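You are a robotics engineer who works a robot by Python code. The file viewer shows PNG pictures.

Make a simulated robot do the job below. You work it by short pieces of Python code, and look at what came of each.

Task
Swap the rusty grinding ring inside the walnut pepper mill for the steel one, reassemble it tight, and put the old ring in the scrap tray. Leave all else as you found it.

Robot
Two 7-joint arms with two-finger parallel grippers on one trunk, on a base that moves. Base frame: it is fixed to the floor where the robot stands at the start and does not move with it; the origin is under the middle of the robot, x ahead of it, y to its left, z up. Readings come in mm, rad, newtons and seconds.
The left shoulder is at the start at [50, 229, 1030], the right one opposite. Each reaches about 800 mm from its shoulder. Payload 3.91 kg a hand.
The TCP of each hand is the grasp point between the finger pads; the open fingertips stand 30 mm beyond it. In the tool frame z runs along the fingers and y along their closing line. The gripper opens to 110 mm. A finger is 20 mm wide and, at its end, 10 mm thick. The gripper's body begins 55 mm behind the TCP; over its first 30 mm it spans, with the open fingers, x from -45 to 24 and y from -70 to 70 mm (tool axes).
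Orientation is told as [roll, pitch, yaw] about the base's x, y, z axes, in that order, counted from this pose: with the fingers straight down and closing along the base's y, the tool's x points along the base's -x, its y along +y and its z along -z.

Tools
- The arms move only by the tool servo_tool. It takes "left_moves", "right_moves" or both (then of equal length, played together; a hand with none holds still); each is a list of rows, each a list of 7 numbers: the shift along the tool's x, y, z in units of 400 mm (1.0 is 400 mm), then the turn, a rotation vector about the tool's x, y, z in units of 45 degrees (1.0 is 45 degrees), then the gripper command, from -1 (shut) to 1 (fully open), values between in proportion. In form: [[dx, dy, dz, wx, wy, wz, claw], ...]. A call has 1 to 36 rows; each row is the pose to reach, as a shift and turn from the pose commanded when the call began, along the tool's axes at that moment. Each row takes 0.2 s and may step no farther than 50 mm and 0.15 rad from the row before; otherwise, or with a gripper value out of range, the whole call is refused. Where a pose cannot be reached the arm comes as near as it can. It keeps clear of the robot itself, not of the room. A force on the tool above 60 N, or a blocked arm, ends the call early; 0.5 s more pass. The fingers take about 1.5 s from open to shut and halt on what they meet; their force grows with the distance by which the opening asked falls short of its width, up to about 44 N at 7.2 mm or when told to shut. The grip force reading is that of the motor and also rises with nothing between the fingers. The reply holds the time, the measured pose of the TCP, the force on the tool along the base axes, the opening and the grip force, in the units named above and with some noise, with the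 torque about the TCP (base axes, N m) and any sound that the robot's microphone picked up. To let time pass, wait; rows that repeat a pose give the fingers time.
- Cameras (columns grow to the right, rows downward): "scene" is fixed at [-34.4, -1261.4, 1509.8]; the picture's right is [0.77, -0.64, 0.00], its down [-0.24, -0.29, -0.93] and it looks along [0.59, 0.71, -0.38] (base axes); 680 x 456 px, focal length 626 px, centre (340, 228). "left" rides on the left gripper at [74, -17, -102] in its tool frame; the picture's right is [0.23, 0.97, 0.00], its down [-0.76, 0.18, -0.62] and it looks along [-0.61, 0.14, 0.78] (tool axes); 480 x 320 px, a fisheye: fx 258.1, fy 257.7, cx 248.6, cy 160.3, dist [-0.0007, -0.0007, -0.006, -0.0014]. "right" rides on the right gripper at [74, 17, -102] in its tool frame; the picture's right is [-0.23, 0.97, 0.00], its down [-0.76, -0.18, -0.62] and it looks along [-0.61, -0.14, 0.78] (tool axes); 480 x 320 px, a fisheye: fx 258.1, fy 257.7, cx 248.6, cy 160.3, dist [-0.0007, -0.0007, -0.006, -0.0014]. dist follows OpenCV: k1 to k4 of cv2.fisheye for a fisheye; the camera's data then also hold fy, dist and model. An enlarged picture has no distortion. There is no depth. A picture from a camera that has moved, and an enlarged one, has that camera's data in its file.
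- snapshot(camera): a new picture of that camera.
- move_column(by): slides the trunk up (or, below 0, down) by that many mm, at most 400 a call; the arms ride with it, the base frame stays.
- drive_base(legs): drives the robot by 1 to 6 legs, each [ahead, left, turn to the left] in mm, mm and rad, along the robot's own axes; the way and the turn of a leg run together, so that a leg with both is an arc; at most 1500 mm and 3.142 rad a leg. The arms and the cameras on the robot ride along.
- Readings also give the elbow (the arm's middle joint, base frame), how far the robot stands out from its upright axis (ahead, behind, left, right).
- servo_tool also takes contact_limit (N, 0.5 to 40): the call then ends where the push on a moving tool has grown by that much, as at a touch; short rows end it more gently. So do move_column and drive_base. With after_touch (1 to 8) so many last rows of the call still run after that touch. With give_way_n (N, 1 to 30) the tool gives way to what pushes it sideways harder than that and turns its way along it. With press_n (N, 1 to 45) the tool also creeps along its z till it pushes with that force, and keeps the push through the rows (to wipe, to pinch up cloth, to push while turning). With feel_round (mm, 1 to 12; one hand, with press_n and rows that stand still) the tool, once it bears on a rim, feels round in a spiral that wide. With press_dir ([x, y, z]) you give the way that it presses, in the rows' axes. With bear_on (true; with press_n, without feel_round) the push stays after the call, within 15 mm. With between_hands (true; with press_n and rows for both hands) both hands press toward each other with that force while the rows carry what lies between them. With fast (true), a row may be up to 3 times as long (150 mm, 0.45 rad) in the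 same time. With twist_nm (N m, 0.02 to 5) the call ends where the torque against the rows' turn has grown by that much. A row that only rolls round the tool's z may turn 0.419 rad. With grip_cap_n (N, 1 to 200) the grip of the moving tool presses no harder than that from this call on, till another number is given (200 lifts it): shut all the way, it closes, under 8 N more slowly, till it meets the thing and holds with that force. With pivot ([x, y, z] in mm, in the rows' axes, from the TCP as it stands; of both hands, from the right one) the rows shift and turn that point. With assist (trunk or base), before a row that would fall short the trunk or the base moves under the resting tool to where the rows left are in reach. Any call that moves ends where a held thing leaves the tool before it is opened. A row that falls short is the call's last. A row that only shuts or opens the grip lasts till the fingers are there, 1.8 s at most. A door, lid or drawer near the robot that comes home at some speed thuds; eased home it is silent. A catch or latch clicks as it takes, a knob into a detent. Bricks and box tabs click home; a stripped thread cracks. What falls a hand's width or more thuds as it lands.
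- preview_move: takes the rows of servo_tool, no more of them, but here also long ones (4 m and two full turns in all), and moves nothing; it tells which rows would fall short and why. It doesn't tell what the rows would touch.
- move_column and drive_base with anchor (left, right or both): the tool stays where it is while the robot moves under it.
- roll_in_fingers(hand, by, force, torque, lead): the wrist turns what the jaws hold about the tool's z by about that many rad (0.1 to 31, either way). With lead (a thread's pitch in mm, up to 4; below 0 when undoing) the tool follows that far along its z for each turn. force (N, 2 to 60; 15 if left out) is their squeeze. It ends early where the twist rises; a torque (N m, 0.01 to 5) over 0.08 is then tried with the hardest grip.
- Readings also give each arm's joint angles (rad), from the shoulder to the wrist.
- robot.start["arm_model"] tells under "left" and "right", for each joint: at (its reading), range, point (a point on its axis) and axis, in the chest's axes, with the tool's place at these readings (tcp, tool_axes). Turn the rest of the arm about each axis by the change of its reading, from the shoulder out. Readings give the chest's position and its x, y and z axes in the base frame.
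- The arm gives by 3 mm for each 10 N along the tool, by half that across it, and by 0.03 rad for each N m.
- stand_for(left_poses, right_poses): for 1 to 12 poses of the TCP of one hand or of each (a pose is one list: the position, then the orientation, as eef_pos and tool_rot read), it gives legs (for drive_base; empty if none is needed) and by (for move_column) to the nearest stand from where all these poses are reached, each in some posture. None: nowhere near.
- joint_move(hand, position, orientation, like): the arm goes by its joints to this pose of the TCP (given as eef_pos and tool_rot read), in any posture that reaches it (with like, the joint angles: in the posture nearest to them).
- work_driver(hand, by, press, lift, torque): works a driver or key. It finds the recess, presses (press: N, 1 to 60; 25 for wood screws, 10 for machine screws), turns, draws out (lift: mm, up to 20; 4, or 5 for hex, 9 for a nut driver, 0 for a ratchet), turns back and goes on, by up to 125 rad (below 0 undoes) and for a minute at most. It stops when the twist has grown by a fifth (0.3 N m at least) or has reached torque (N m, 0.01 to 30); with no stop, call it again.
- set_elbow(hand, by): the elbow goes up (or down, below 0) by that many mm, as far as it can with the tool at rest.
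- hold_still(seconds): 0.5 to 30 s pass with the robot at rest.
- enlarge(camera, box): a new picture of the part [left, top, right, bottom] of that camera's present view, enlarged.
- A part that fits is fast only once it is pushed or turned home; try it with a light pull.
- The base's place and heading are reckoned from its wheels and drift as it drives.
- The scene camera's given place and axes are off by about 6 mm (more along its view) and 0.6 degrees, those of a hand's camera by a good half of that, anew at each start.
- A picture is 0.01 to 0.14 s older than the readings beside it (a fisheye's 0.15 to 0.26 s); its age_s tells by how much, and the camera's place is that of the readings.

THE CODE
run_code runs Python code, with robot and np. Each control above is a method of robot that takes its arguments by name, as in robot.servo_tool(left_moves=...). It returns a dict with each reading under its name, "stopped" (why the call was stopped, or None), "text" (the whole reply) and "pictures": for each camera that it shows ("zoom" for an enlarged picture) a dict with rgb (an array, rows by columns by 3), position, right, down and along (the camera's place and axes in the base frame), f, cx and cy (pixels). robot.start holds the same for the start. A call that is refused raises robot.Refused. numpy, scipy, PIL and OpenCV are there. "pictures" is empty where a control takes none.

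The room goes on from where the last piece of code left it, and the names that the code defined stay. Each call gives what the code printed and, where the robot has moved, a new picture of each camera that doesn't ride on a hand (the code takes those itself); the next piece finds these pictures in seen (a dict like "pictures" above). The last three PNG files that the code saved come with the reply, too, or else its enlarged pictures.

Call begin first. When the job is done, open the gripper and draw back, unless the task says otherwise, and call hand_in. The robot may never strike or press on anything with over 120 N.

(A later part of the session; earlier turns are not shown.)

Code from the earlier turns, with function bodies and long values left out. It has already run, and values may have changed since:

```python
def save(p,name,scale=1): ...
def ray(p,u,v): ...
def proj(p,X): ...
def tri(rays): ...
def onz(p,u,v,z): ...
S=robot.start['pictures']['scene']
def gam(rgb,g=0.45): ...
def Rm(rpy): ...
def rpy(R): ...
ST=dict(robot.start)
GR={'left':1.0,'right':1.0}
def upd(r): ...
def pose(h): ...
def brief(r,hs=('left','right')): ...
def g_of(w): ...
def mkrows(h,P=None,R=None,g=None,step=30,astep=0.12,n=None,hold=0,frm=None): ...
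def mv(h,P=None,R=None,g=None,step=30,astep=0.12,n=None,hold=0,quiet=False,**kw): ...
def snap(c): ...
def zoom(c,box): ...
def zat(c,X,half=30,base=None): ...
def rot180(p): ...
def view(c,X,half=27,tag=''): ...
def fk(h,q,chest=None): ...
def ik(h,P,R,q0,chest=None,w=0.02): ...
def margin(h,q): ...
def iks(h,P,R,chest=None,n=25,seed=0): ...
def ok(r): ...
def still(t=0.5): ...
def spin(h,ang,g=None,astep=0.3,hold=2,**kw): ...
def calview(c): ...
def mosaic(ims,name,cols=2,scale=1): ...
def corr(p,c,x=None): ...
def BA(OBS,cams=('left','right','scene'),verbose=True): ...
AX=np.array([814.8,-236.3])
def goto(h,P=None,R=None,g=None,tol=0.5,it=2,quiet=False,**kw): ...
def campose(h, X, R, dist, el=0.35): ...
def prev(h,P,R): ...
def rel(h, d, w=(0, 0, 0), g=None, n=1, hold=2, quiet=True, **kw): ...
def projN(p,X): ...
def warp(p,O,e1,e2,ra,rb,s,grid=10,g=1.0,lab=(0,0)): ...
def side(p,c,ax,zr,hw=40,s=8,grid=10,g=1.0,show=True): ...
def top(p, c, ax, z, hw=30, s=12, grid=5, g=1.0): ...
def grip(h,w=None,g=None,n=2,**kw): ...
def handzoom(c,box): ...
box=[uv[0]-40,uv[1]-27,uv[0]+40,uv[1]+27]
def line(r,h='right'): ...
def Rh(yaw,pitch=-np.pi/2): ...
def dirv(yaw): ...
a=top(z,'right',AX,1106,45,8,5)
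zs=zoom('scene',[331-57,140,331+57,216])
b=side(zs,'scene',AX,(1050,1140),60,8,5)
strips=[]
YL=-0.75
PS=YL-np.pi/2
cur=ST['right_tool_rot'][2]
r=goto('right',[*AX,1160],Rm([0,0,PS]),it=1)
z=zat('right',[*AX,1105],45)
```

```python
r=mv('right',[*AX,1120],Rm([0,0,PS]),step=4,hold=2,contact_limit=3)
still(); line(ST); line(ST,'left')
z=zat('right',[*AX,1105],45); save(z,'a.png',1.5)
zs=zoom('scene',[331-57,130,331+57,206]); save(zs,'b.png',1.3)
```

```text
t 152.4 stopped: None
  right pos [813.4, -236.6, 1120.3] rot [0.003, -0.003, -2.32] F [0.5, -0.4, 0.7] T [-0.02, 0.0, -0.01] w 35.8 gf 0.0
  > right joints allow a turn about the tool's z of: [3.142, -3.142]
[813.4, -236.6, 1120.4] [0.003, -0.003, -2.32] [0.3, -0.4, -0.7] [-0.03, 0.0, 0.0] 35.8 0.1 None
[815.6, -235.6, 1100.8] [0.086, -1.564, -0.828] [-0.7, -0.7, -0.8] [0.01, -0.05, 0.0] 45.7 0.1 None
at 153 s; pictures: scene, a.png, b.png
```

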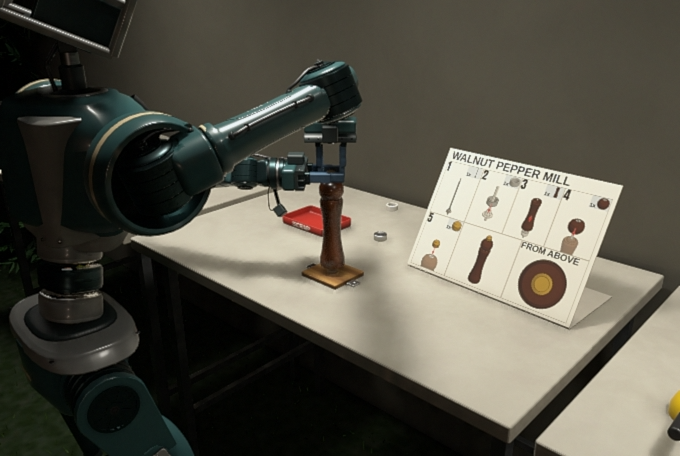

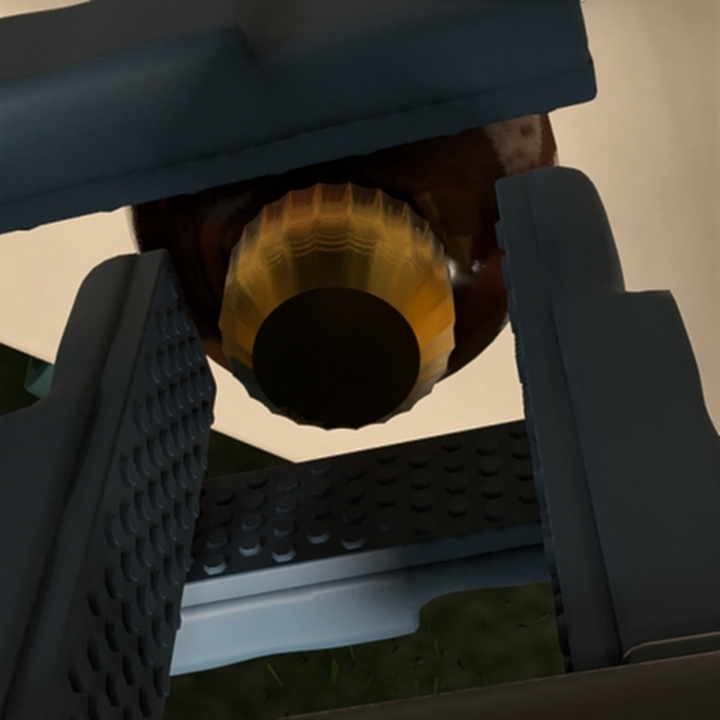

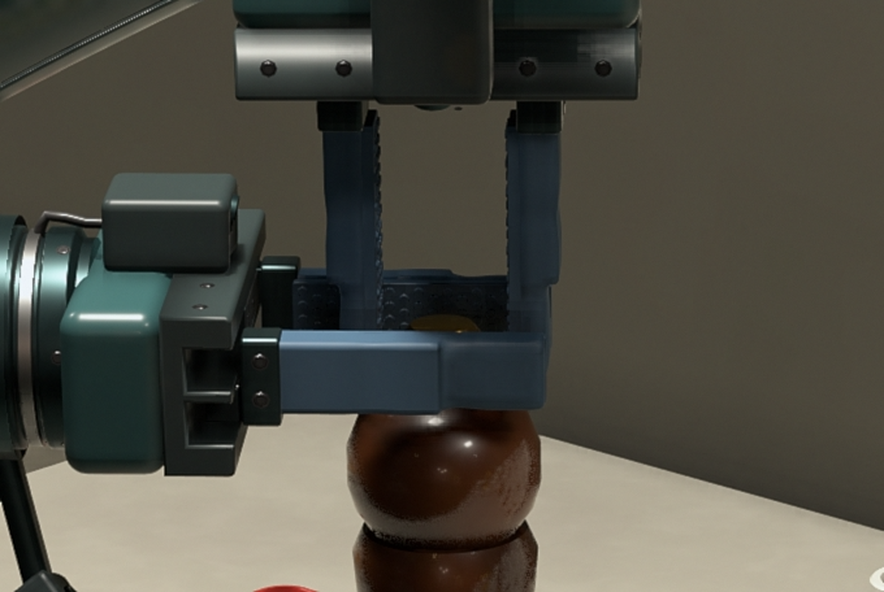

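```python
r=rel('right',[0.8,0.4,0]); line(r)
r=grip('right',g=-1,n=3); line(r)
r=grip('left',g=-1,n=3); line(r); line(r,'left')
def both_turn(a,n=2,hold=2,dz=0,**kw):
    R={}
    for h in('left','right'):
        p,Ra=pose(h); wt=Ra.T@np.array([0,0,a]); dt=Ra.T@np.array([0,0,dz])
        rows=[[float(x) for x in list(dt*i/n/400)+list(wt*i/n/(np.pi/4))+[GR[h]]] for i in range(1,n+1)]; R[h]=rows+[rows[-1]]*hold
    r=upd(robot.servo_tool(left_moves=R['left'],right_moves=R['right'],**kw))
    print('Tz L %.2f R %.2f sum %.2f'%(r['left_torque'][2],r['right_torque'][2],r['left_torque'][2]+r['right_torque'][2]),'yaw',r['right_tool_rot'][2],'FL',r['left_ft_force'],'FR',r['right_ft_force'],r['left_gripper_width'],r['right_gripper_width'])
    if not ok(r) or 'sound' in r['text'] or 'hear' in r['text']: brief(r)
    return r
if ST['left_gripper_width']<25.6:
    for i in range(8):
        r=both_turn(0.05)
        if not ok(r) or abs(r['left_torque'][2]+r['right_torque'][2])>0.8: break
z=zat('right',[*AX,1105],45); save(z,'a.png',1.5)
```

```text
[815.5, -235.6, 1120.3] [0.003, -0.003, -2.32] [0.0, 0.0, -0.1] [0.0, 0.0, -0.01] 35.8 0.0 None
[815.3, -235.4, 1120.3] [0.002, -0.003, -2.32] [0.2, 0.9, 0.5] [0.0, 0.01, -0.03] 24.8 44.1 None
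[815.4, -235.3, 1120.3] [0.002, -0.003, -2.32] [0.7, 2.3, 1.0] [0.04, 0.02, -0.01] 24.8 43.7 None
[815.3, -235.8, 1100.9] [0.048, -1.562, -0.791] [-0.9, -2.3, -1.3] [-0.04, -0.01, -0.03] 24.5 43.7 None
Tz L -0.14 R 0.03 sum -0.11 yaw -2.274 FL [-1.8, 0.7, -0.2] FR [-0.8, 0.9, -0.3] 24.5 24.8
Tz L -0.18 R -0.08 sum -0.26 yaw -2.226 FL [1.8, 0.5, 0.2] FR [-1.5, 0.7, 0.0] 24.5 24.8
Tz L -0.17 R -0.21 sum -0.38 yaw -2.178 FL [0.0, -1.3, 2.0] FR [-2.4, 2.3, 0.5] 24.5 24.8
Tz L -0.13 R -0.26 sum -0.39 yaw -2.131 FL [0.0, -0.1, 1.4] FR [-1.2, 2.2, 0.2] 24.5 24.9
Tz L -0.20 R -0.20 sum -0.40 yaw -2.081 FL [-0.6, -1.9, -0.2] FR [-1.4, 3.6, 2.0] 24.5 24.8
Tz L -0.15 R -0.26 sum -0.41 yaw -2.03 FL [1.4, -1.2, -0.2] FR [-3.3, 2.6, 1.3] 24.6 24.8
Tz L -0.26 R -0.18 sum -0.44 yaw -1.98 FL [0.4, 0.6, -0.5] FR [-2.1, 1.4, 2.5] 24.6 24.8
Tz L -0.13 R -0.14 sum -0.27 yaw -1.931 FL [-0.8, -1.5, 0.3] FR [-1.7, 2.4, 0.4] 24.6 24.8
at 163 s; pictures: scene, a.png
```

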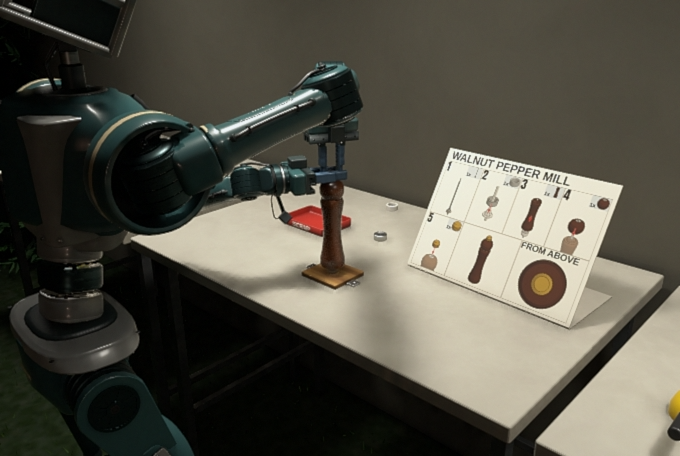

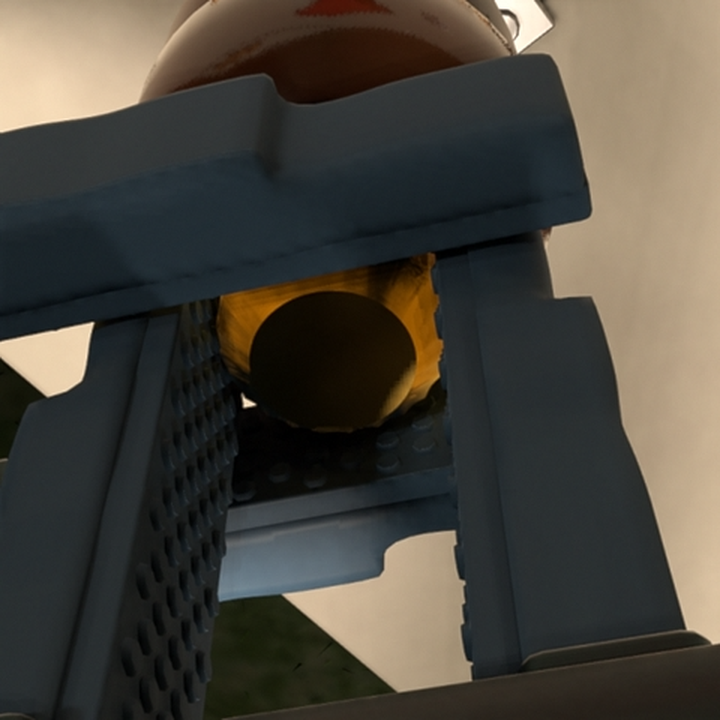

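```python
for i in range(5):
    r=both_turn(0.05)
    if not ok(r): break
print(ST['left_joint angles'],ST['left_elbow'])
```

```text
Tz L -0.10 R -0.15 sum -0.25 yaw -1.88 FL [0.6, -1.0, 0.1] FR [-1.2, 2.2, -0.6] 24.6 24.8
Tz L -0.09 R -0.09 sum -0.18 yaw -1.826 FL [2.1, -1.3, -1.8] FR [-3.8, 2.7, -0.6] 24.6 24.8
Tz L -0.08 R -0.06 sum -0.14 yaw -1.777 FL [1.0, -1.6, 0.4] FR [-2.3, 2.9, 1.2] 24.5 24.8
Tz L -0.13 R -0.03 sum -0.16 yaw -1.723 FL [1.8, -2.1, -0.3] FR [-2.4, 2.5, 2.0] 24.6 24.8
Tz L 0.00 R -0.05 sum -0.05 yaw -1.674 FL [0.3, -1.5, -3.9] FR [-2.3, 2.6, 1.5] 24.6 24.8
[0.609, 0.068, -1.031, 1.791, -0.75, -1.155, 1.093] [514.2, 36.3, 990.4]
at 168 s; pictures: scene
```

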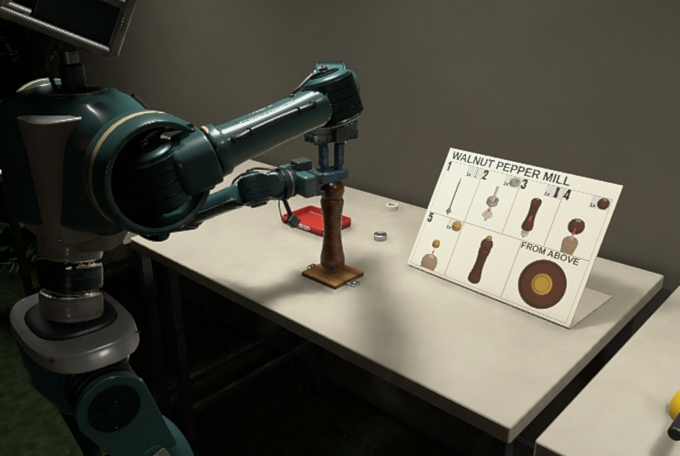

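```python
r=grip('left',46); line(r,'left')
p,Ra=pose('left'); d=Ra[:,2]
r=rel('left',-d*90,n=6); line(r,'left')
RV=Rh(-0.45,-1.25); PV=campose('left',[*AX,1092],RV,240,0.32); print(PV); prev('left',PV,RV)
r=goto('left',PV,RV,g=1,it=0); print(ST['left_joint angles'],ST['left_elbow'])
still()
z=zat('left',[*AX,1092],27); save(side(z,'left',AX,(1060,1130),40,10,5),'a.png'); save(rot180(snap('left')),'b.png',2)
```

```text
[815.7, -236.6, 1102.1] [0.078, -1.567, -0.172] [-0.6, 0.2, -0.1] [0.01, 0.03, 0.04] 45.8 0.0 None
[725.8, -229.0, 1099.6] [0.135, -1.564, -0.227] [0.5, 0.3, 0.1] [-0.02, 0.02, -0.02] 45.8 0.0 None
[ 708.13 -182.63 1130.25]
every row is in reach
t 171.9 stopped: None
  left pos [706.6, -180.7, 1129.4] rot [0.008, -1.255, -0.463] F [0.1, 0.3, -0.5] T [0.02, -0.04, 0.0] w 109.9 gf 0.1
  > left joints allow a turn about the tool's z of: [5.76, -1.222]
[0.586, 0.356, -0.88, 2.4, 0.002, -1.395, 0.695] [499.0, 127.8, 1000.1]
left picture right = [-0.38 -0.93  0.  ] cam [ 590.7 -145.  1091.4]
at 172 s; pictures: scene, a.png, b.png
```

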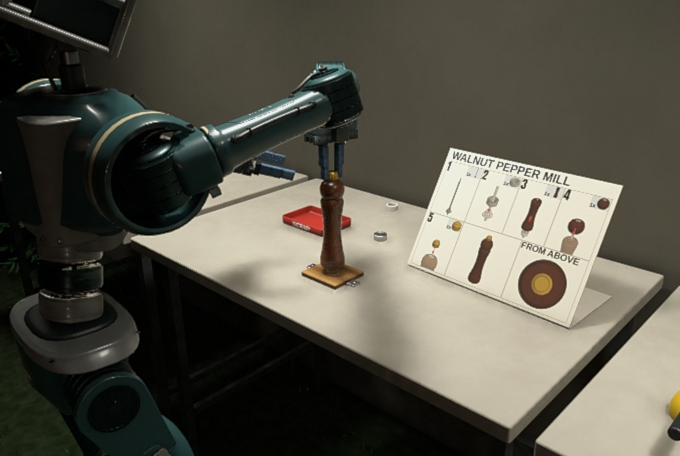

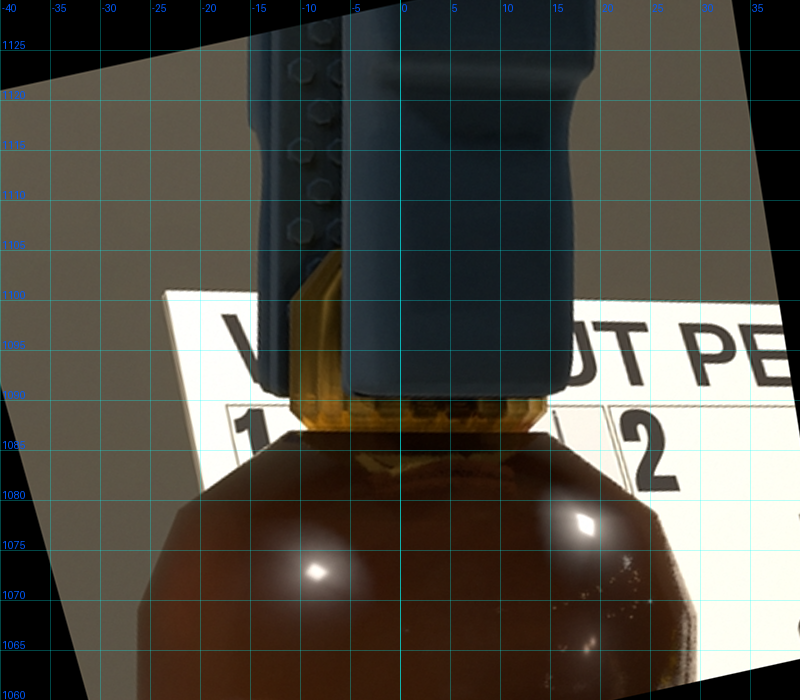

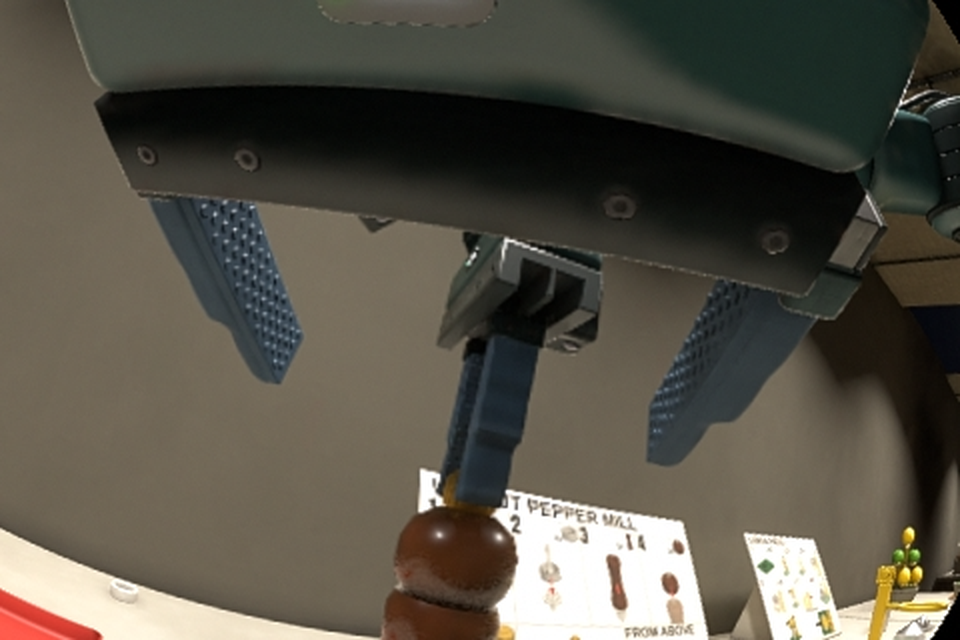

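```python
TOT=0.5   # rad undone so far from tight (about)
def screw(h,ang,lead=0,astep=0.3,hold=2,dz=0,**kw):
    # ang about tool z (+ = tighten); follows lead along tool z
    n=max(1,int(np.ceil(abs(ang)/astep))); d=lead*ang/(2*np.pi)+dz
    rows=[[0,0,d*i/n/400,0,0,ang*i/n/(np.pi/4),GR[h]] for i in range(1,n+1)]; rows+=[rows[-1]]*hold
    return upd(robot.servo_tool(**{h+'_moves':rows},**kw))
def lookgap(zr=(1075,1120),s=8):
    z=zat('left',[*AX,1095],27); return side(z,'left',AX,zr,30,s,5,0.8,show=False)
ims=[]
r=screw('right',-1.674,1.0,twist_nm=0.25); line(r); TOT+=1.674; ims.append(lookgap())
for k in range(1):
    grip('right',33); r=spin('right',np.pi); line(r); ims.append(lookgap())
    r=grip('right',g=-1); line(r)
    r=screw('right',-np.pi,1.0,twist_nm=0.25); line(r); TOT+=np.pi; ims.append(lookgap())
mosaic(ims,'a.png',2)
```

```text
[816.5, -235.6, 1121.5] [-0.003, 0.009, -0.006] [-1.2, 0.1, 0.8] [-0.03, 0.05, -0.06] 24.8 44.3 None
[816.3, -235.5, 1120.4] [0.001, -0.001, 3.141] [-0.1, -0.6, 0.2] [-0.03, -0.01, 0.0] 32.7 0.0 None
[816.4, -235.6, 1120.5] [-0.001, -0.001, 3.142] [0.2, -0.3, 0.1] [-0.03, 0.02, -0.02] 25.3 43.9 None
[816.2, -236.1, 1121.7] [-0.001, 0.007, 0.003] [-1.7, 0.2, 0.0] [0.05, 0.08, -0.01] 25.3 43.9 None
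at 181 s; pictures: scene, a.png
```

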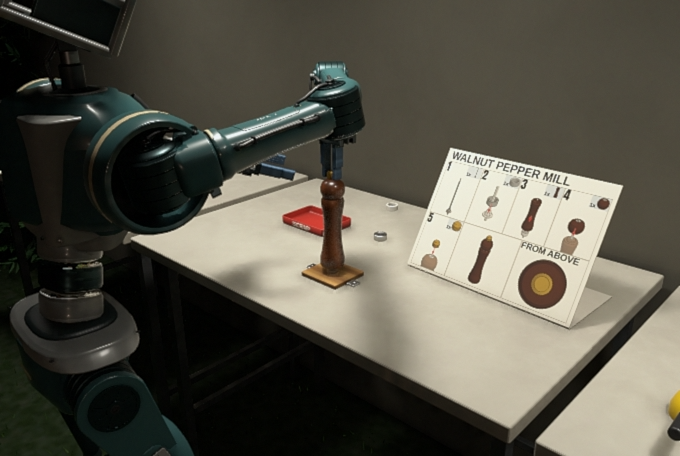

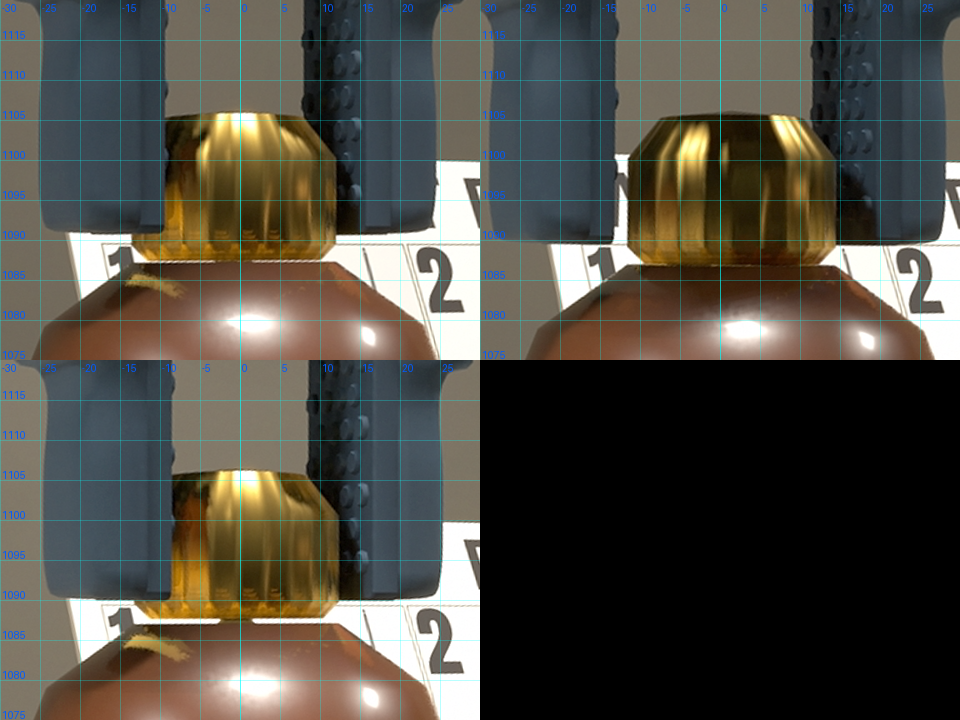

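```python
rel('right',[-1.2,-1.0,0])
def pulltest(d=3.5):
    r=screw('right',0,dz=-d,hold=5); F=r['right_mean force']; im=lookgap((1075,1125),6)
    return F,im
ims=[]
for k in range(6):
    F,im=pulltest(); ims.append(im); print('turned',round(TOT,1),'pull',F,ST['right_eef_pos'])
    if F[2]>-1.2: print('FREE?'); break
    screw('right',0,dz=3.5)
    grip('right',33); r=spin('right',np.pi)
    r=grip('right',g=-1)
    r=screw('right',-np.pi,1.0,twist_nm=0.25); line(r); TOT+=np.pi
    if not ok(r): break
mosaic(ims,'a.png',3)
```

```text
turned 5.3 pull [-0.14, 0.55, -7.83] [816.1, -237.2, 1123.5]
[814.2, -236.2, 1122.4] [0.005, -0.003, 0.003] [-0.4, 0.9, 5.2] [0.21, 0.02, -0.02] 24.7 43.8 None
turned 8.5 pull [-0.11, 1.16, -3.91] [814.6, -235.9, 1122.6]
[815.7, -236.8, 1121.6] [0.005, 0.003, -0.001] [0.0, 1.0, -2.1] [0.16, -0.01, -0.07] 24.8 43.5 None
turned 11.6 pull [-0.08, 0.57, -4.35] [814.4, -237.1, 1125.7]
[814.6, -237.8, 1124.2] [0.007, 0.0, 0.001] [-0.6, 0.3, 0.4] [0.18, 0.07, -0.04] 24.9 43.9 None
turned 14.7 pull [-0.84, 0.84, -4.89] [816.3, -236.8, 1123.9]
[815.2, -236.9, 1123.7] [0.006, 0.0, -0.003] [-0.8, 0.7, 2.7] [0.16, -0.1, 0.0] 24.7 43.7 None
turned 17.9 pull [-0.09, 0.92, -7.12] [815.0, -236.8, 1123.8]
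[814.6, -236.6, 1123.5] [0.004, -0.001, 0.003] [-0.2, 1.4, -0.2] [0.26, -0.02, 0.02] 24.9 43.9 None
turned 21.0 pull [-0.14, 0.96, -7.04] [815.0, -236.7, 1123.8]
[815.0, -237.1, 1124.3] [0.004, 0.003, 0.003] [0.1, -0.7, -2.6] [0.19, -0.12, 0.04] 25.1 43.4 None
at 238 s; pictures: scene, a.png
```

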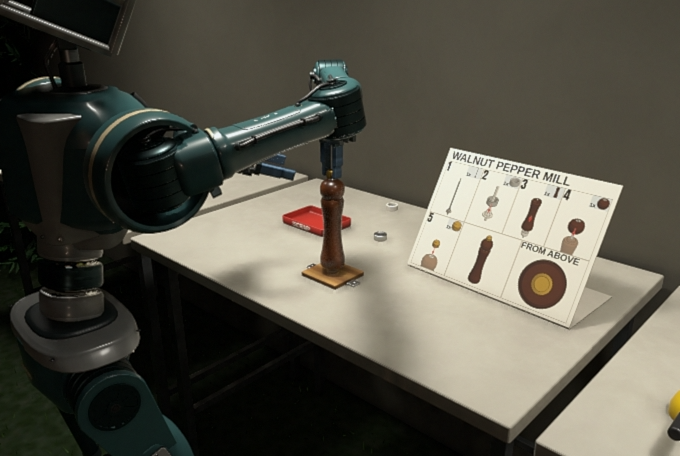

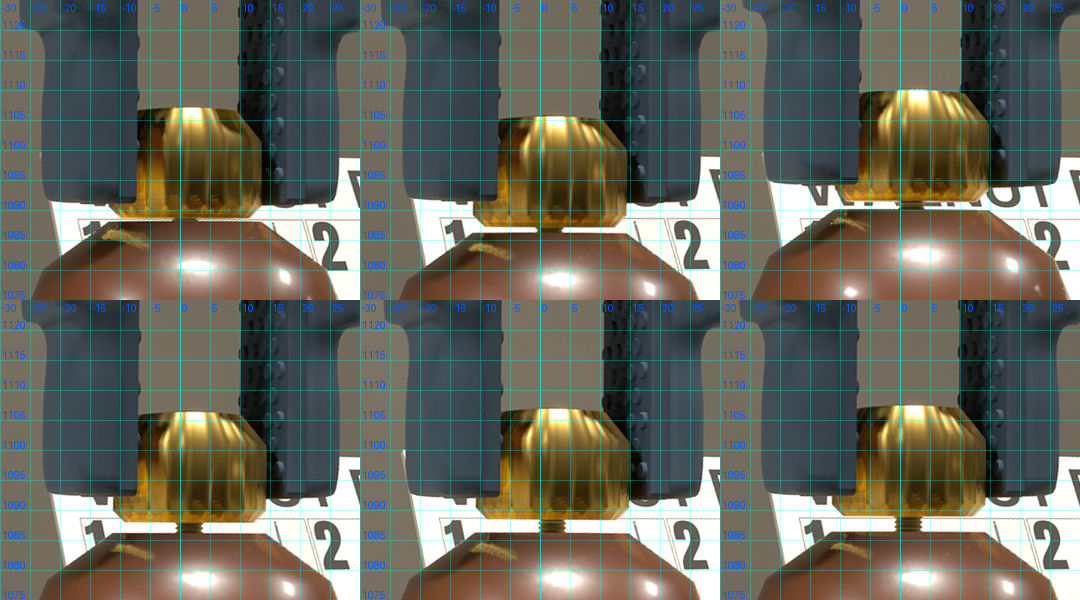

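```python
screw('right',0,dz=0.8)
def undo(N):
    global TOT
    ims=[]
    for k in range(N):
        F,im=pulltest(3.0); ims.append(im); print('turned',round(TOT,1),'pull',F,ST['right_eef_pos'])
        if F[2]>-1.2: print('FREE?'); break
        screw('right',0,dz=3.0)
        grip('right',33); r=spin('right',np.pi)
        r=grip('right',g=-1)
        r=screw('right',-np.pi,0.7,twist_nm=0.25); line(r); TOT+=np.pi
        if not ok(r): break
    mosaic(ims,'a.png',3)
undo(6)
```

```text
turned 24.2 pull [0.36, 0.86, -5.96] [814.5, -238.6, 1124.9]
[814.1, -236.3, 1123.5] [0.0, 0.002, 0.0] [0.0, 0.1, -0.6] [0.02, -0.01, 0.0] 25.0 43.7 None
turned 27.3 pull [-0.25, -0.1, -0.64] [815.5, -235.7, 1127.0]
FREE?
at 249 s; pictures: scene, a.png
```

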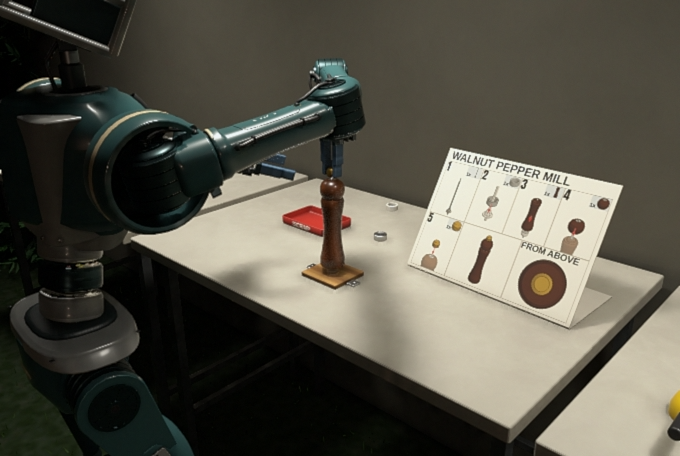

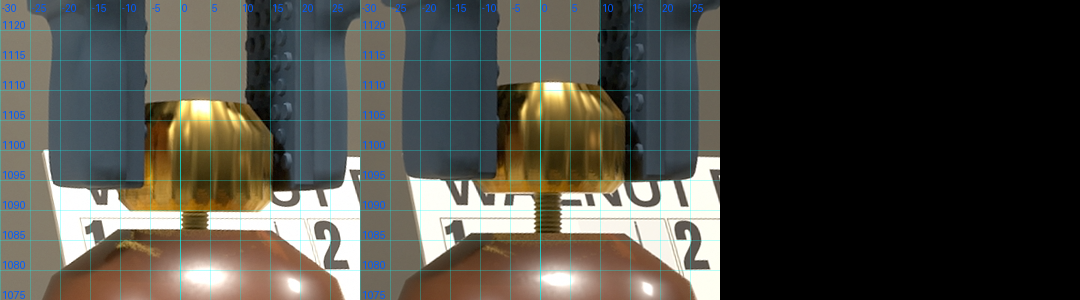

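```python
ims=[]
for k in range(3):
    r=screw('right',0,dz=-4,hold=3); line(r); ims.append(lookgap((1075,1135),6))
r=rel('right',[0,0,25],n=3); still()
z=zat('left',[*AX,1095],27); ztip0=z; ims2=side(z,'left',AX,(1075,1110),20,20,5,0.8)
mosaic(ims,'a.png',3); save(ims2,'b.png')
```

```text
[813.9, -237.5, 1130.5] [0.0, 0.0, -0.002] [-0.7, -0.6, -1.3] [-0.03, -0.01, 0.03] 25.0 43.3 None
[814.7, -237.4, 1134.3] [0.0, 0.0, -0.002] [-0.1, 0.2, -0.6] [0.03, -0.03, 0.0] 25.0 44.3 None
[815.6, -238.6, 1139.6] [0.0, -0.001, -0.004] [-0.5, 1.1, 0.2] [-0.01, -0.03, 0.01] 25.0 43.7 None
left picture right = [-0.38 -0.93  0.  ] cam [ 592.9 -146.3 1090.6]
at 254 s; pictures: scene, a.png, b.png
```

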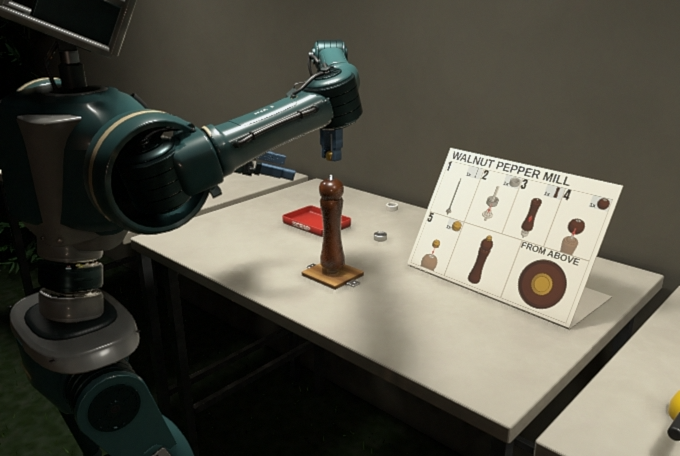

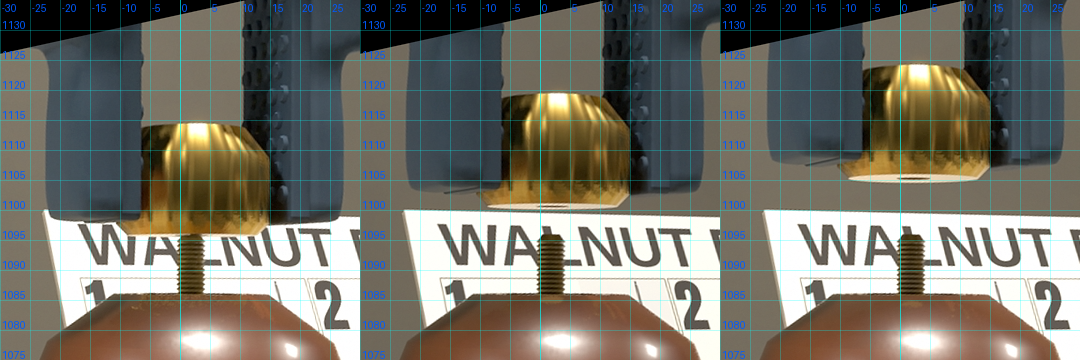

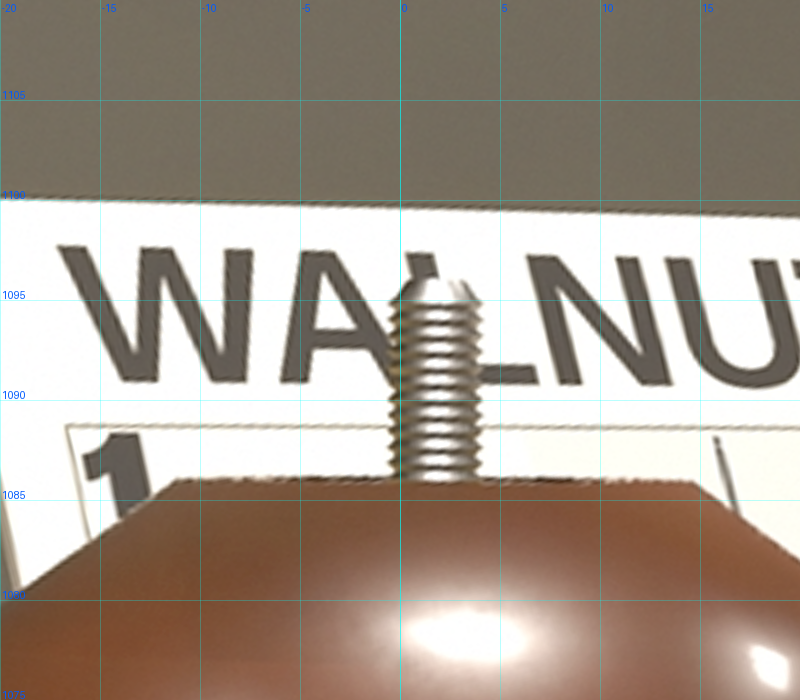

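```python
NP=np.array([800.,-460])
r=goto('right',[*NP,1160],Rm([0,0,0]),it=0); assert ok(r)
r=goto('right',[*NP,900],Rm([0,0,0]),it=1); assert ok(r); print(ST['right_joint angles'],ST['right_elbow'])
r=rel('right',[0,0,-34],n=34,hold=0,contact_limit=2.5); still(); line(ST)
zs=zat('scene',[*NP-[10,0],860],38,S); save(zs,'a.png')
```

```text
t 255.9 stopped: None
  right pos [798.9, -459.5, 1158.3] rot [-0.002, 0.001, -0.002] F [0.3, -0.4, 0.4] T [0.02, -0.05, 0.01] w 25.0 gf 43.9
  > right joints allow a turn about the tool's z of: [5.585, -0.524]
t 259.0 stopped: None
  right pos [800.2, -458.8, 899.6] rot [-0.001, 0.002, -0.002] F [0.1, 0.0, -1.0] T [-0.01, -0.01, 0.0] w 25.0 gf 44.1
  > right joints allow a turn about the tool's z of: [5.411, -0.524]
[1.428, 0.745, -1.834, 1.393, -1.614, 1.199, -2.459] [571.4, -623.1, 1201.4]
t 263.5 stopped: stopped in row 20 (right hand): the force on the tool changed by as much as was asked; the commanded pose now lies on the row's line, as far along as the tool got
  right pos [804.7, -458.6, 883.1] rot [-0.001, 0.002, -0.004] F [-0.2, -0.1, -0.2] T [0.03, 0.02, 0.0] w 25.0 gf 44.0
  > right joints allow a turn about the tool's z of: [5.411, -0.524]
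  > stopped in row 20 (right hand): the force on the tool changed by as much as was asked; the commanded pose now lies on the row's line, as far along as the tool got
[804.7, -458.6, 883.1] [-0.001, 0.002, -0.004] [0.0, -0.6, 0.2] [0.03, -0.03, 0.01] 25.0 44.1 None
at 264 s; pictures: scene, a.png
```

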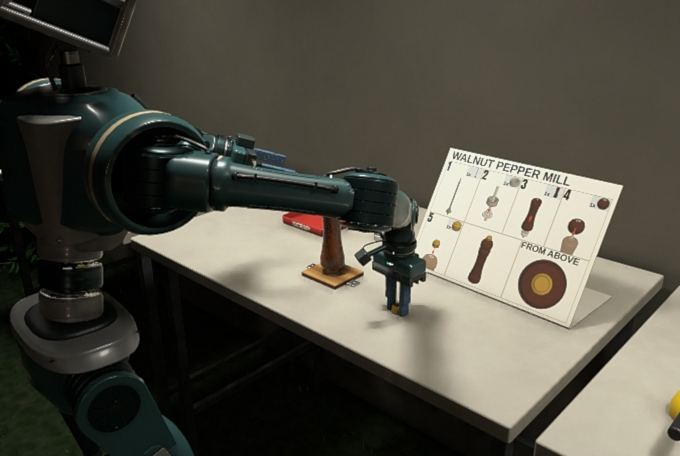

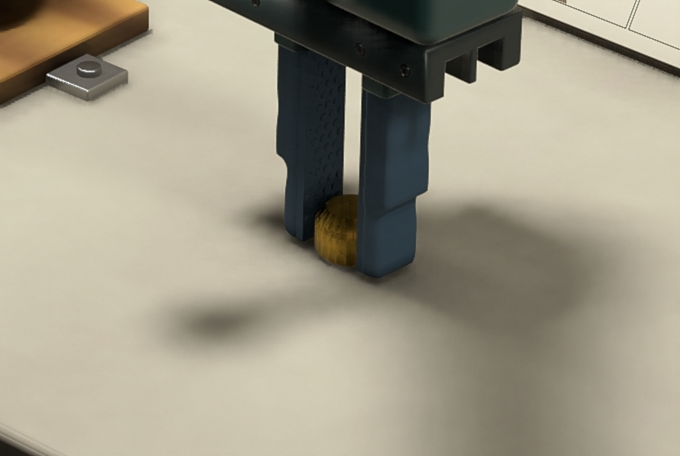

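```python
def creep(h,d,N,thr,axis=2,sgn=1,verbose=True):
    for i in range(N):
        r=rel(h,d,hold=3); F=np.array(r[h+'_mean force'])
        if verbose: print(r[h+'_eef_pos'],F,r[h+'_torque'],r[h+'_gripper_width'])
        if sgn*F[axis]>thr or not ok(r): return True
    return False
creep('right',[0,0,-1],10,1.5)
zs=zat('scene',[*NP-[10,0],860],38,S); save(zs,'a.png')
```

```text
[803.9, -459.1, 881.8] [-0.06  0.09 -0.15] [0.02, 0.02, 0.0] 25.0
[803.6, -459.4, 881.7] [0.81 0.71 2.21] [0.06, -0.05, 0.0] 25.0
at 266 s; pictures: scene, a.png
```

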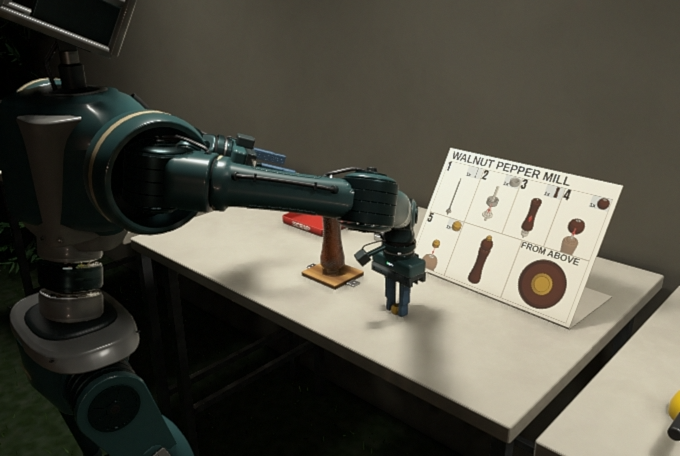

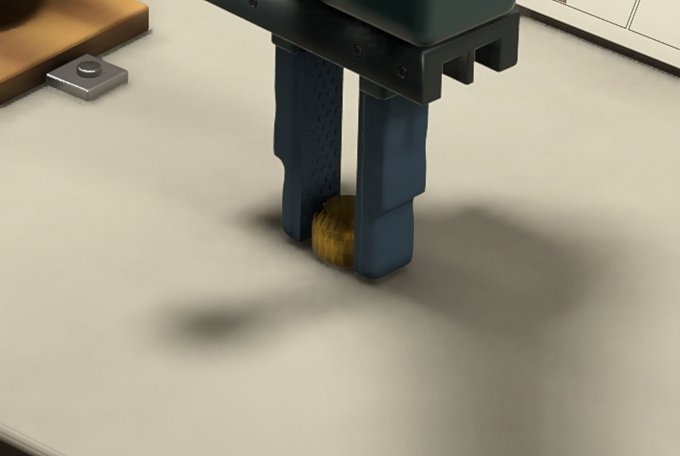

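```python
NUTPOSE=pose('right'); nut_in_hand=zoom('right',box)
r=grip('right',42); line(r)
r=rel('right',[0,0,30],n=3); still()
nutview=zat('right',[803.6,-459.4,868],27)
r=goto('right',[*NP,1170],Rm([0,0,0]),g=g_of(80),it=0); assert ok(r)
r=goto('right',[*AX,1160],Rm([0,0,0]),it=1); assert ok(r)
still()
z=zat('right',[*AX,1090],27); headtop0=z
save(top(z,'right',AX,1086,20,22,5,0.8),'a.png'); save(nutview,'b.png')
```

```text
[802.2, -460.1, 879.5] [0.001, 0.001, -0.004] [0.7, 0.5, -0.8] [-0.01, -0.03, -0.01] 41.9 0.0 None
t 270.6 stopped: None
  right pos [800.4, -458.8, 1168.2] rot [0.002, 0.0, -0.002] F [0.0, 0.6, -0.4] T [-0.01, 0.03, 0.01] w 79.9 gf 0.2
  > right joints allow a turn about the tool's z of: [5.585, -0.524]
t 273.6 stopped: None
  right pos [814.0, -236.5, 1159.8] rot [-0.004, -0.002, 0.002] F [0.6, 0.8, -0.3] T [0.01, -0.02, -0.04] w 79.9 gf 0.1
  > right joints allow a turn about the tool's z of: [5.411, -0.698]
at 274 s; pictures: scene, a.png, b.png
```

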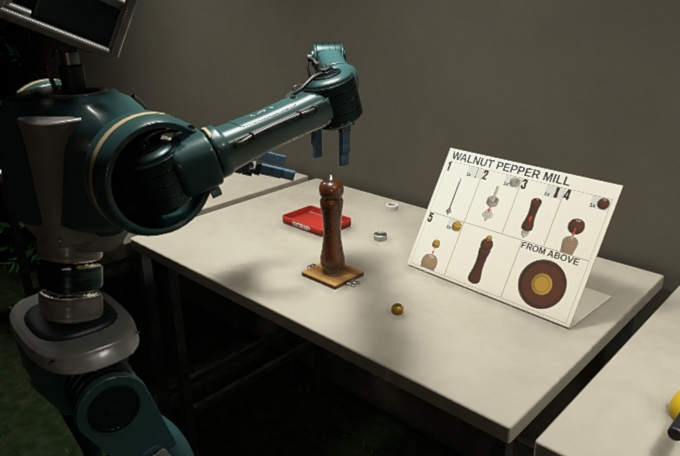

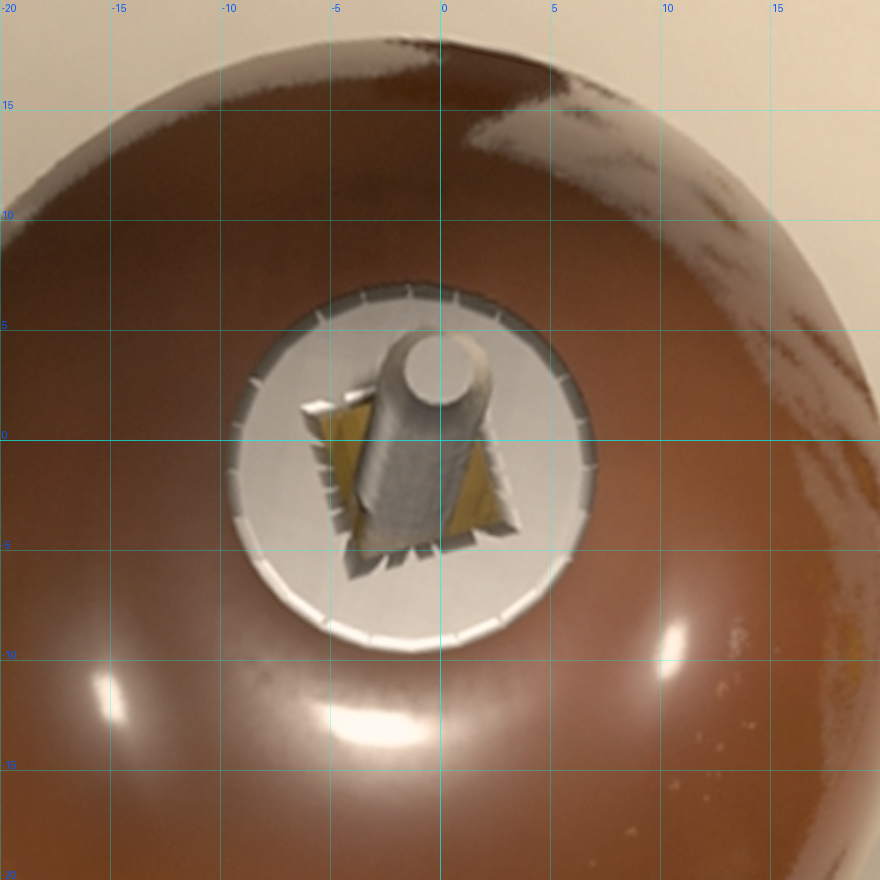

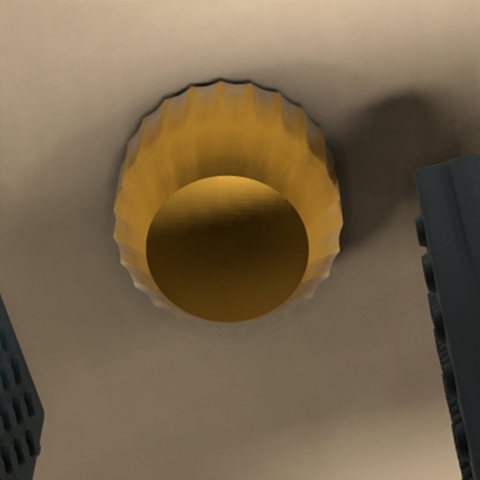

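```python
r=goto('right',[814.6,-236.0,1081],Rm([0,0,0]),it=1,step=12); assert ok(r)
grip('right',62)
z=zat('left',[*AX,1065],36); ims=[side(z,'left',AX,(1020,1130),45,4.5,5,0.8)]
r=grip('right',g=-1,n=3); line(r); HEADPOSE=pose('right')
z=zat('left',[*AX,1065],36); ims.append(side(z,'left',AX,(1020,1130),45,4.5,5,0.8))
head_in_hand0=zoom('right',[205,105,295,195])
for k in range(2):
    r=rel('right',[0,0,5],n=5,hold=4); line(r); print(r['right_mean force'])
    z=zat('left',[*AX,1065],36); ims.append(side(z,'left',AX,(1020,1130),45,4.5,5,0.8,show=False))
mosaic(ims,'a.png',2)
```

```text
t 276.9 stopped: None
  right pos [814.8, -237.7, 1083.1] rot [0.002, 0.0, 0.002] F [0.7, 0.5, 0.4] T [-0.03, 0.01, 0.0] w 79.9 gf 0.1
  > right joints allow a turn about the tool's z of: [5.236, -0.873]
left picture right = [-0.38 -0.93  0.  ] cam [ 592.9 -146.3 1090.6]
[814.8, -237.5, 1083.2] [0.001, 0.0, 0.002] [-0.5, -0.4, -0.7] [0.02, 0.01, 0.01] 54.5 43.6 None
left picture right = [-0.38 -0.93  0.  ] cam [ 592.8 -146.2 1090.6]
[815.6, -237.4, 1087.2] [0.002, 0.0, 0.002] [0.7, -0.4, -0.6] [0.04, 0.03, -0.01] 54.5 44.0 None
[0.15, 0.28, -0.53]
[815.7, -234.5, 1092.9] [0.001, 0.0, 0.002] [0.5, -0.9, 0.0] [0.02, -0.01, -0.01] 54.5 43.8 None
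[0.01, -0.35, -0.66]
at 282 s; pictures: scene, a.png
```

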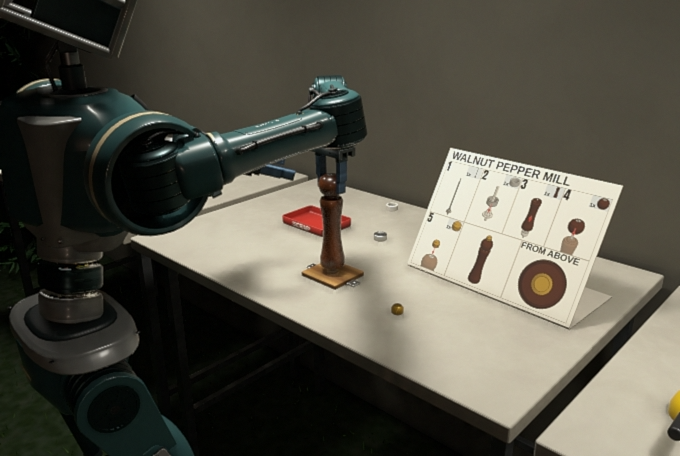

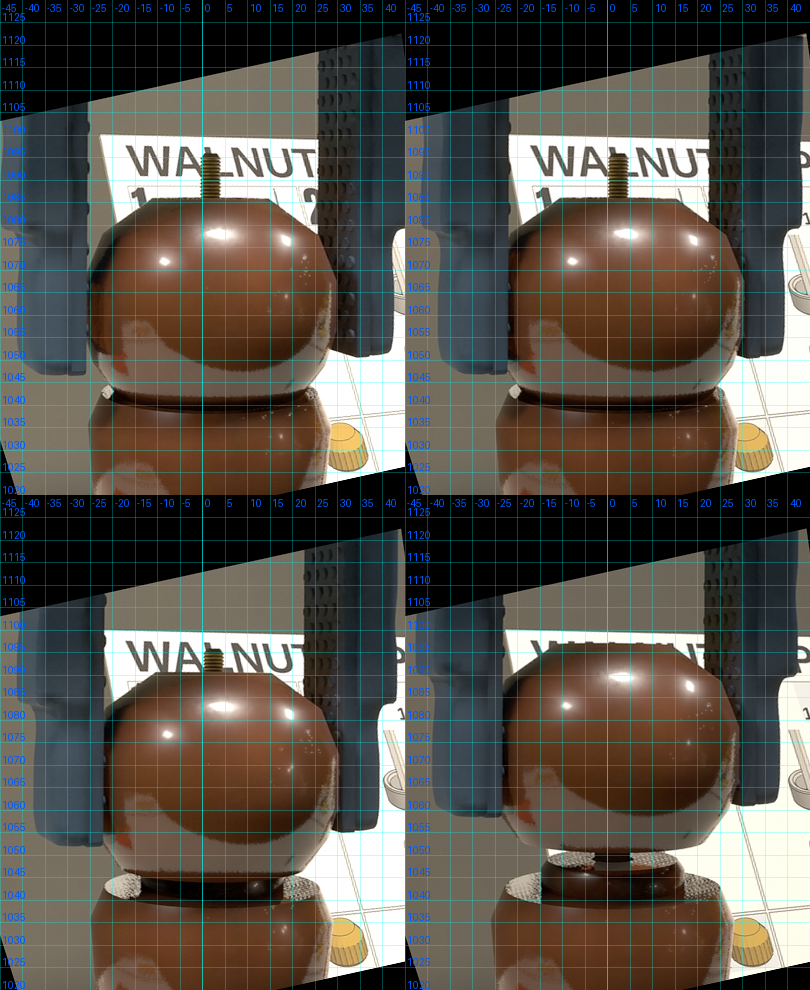

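```python
ims=[]
for k in range(4):
    r=rel('right',[0,0,13],n=7,hold=3); line(r)
    assert ok(r) and r['right_mean force'][2]>-2.5
still()
z=zat('left',[*AX,1075],36); shaft0=z; a=side(z,'left',AX,(1025,1125),35,9,5,0.8)
r=rel('right',[0,0,35],n=3); still()
z=zat('left',[*AX,1143],30); b=side(z,'left',AX,(1105,1185),40,9,5,0.6)
save(a,'a.png'); save(b,'b.png')
head_in_hand1=zoom('right',[205,105,295,195]); mosaic([head_in_hand0,head_in_hand1],'c.png')
```

```text
[815.9, -236.3, 1104.6] [0.001, 0.0, 0.002] [-0.7, -0.1, -0.8] [-0.02, -0.02, 0.02] 54.5 44.3 None
[815.1, -236.3, 1120.0] [0.001, 0.0, 0.002] [0.5, 0.1, -0.6] [0.01, 0.01, 0.01] 54.5 43.7 None
[816.5, -235.5, 1131.1] [0.002, 0.0, 0.002] [0.4, -0.3, -1.8] [0.01, -0.05, 0.0] 54.5 44.0 None
[815.4, -236.7, 1145.6] [0.001, 0.0, 0.002] [0.5, 0.5, -1.2] [0.0, -0.02, 0.01] 54.5 44.1 None
left picture right = [-0.38 -0.93  0.  ] cam [ 592.9 -146.3 1090.6]
left picture right = [-0.38 -0.93  0.  ] cam [ 592.9 -146.3 1090.6]
at 293 s; pictures: scene, a.png, b.png, c.png
```

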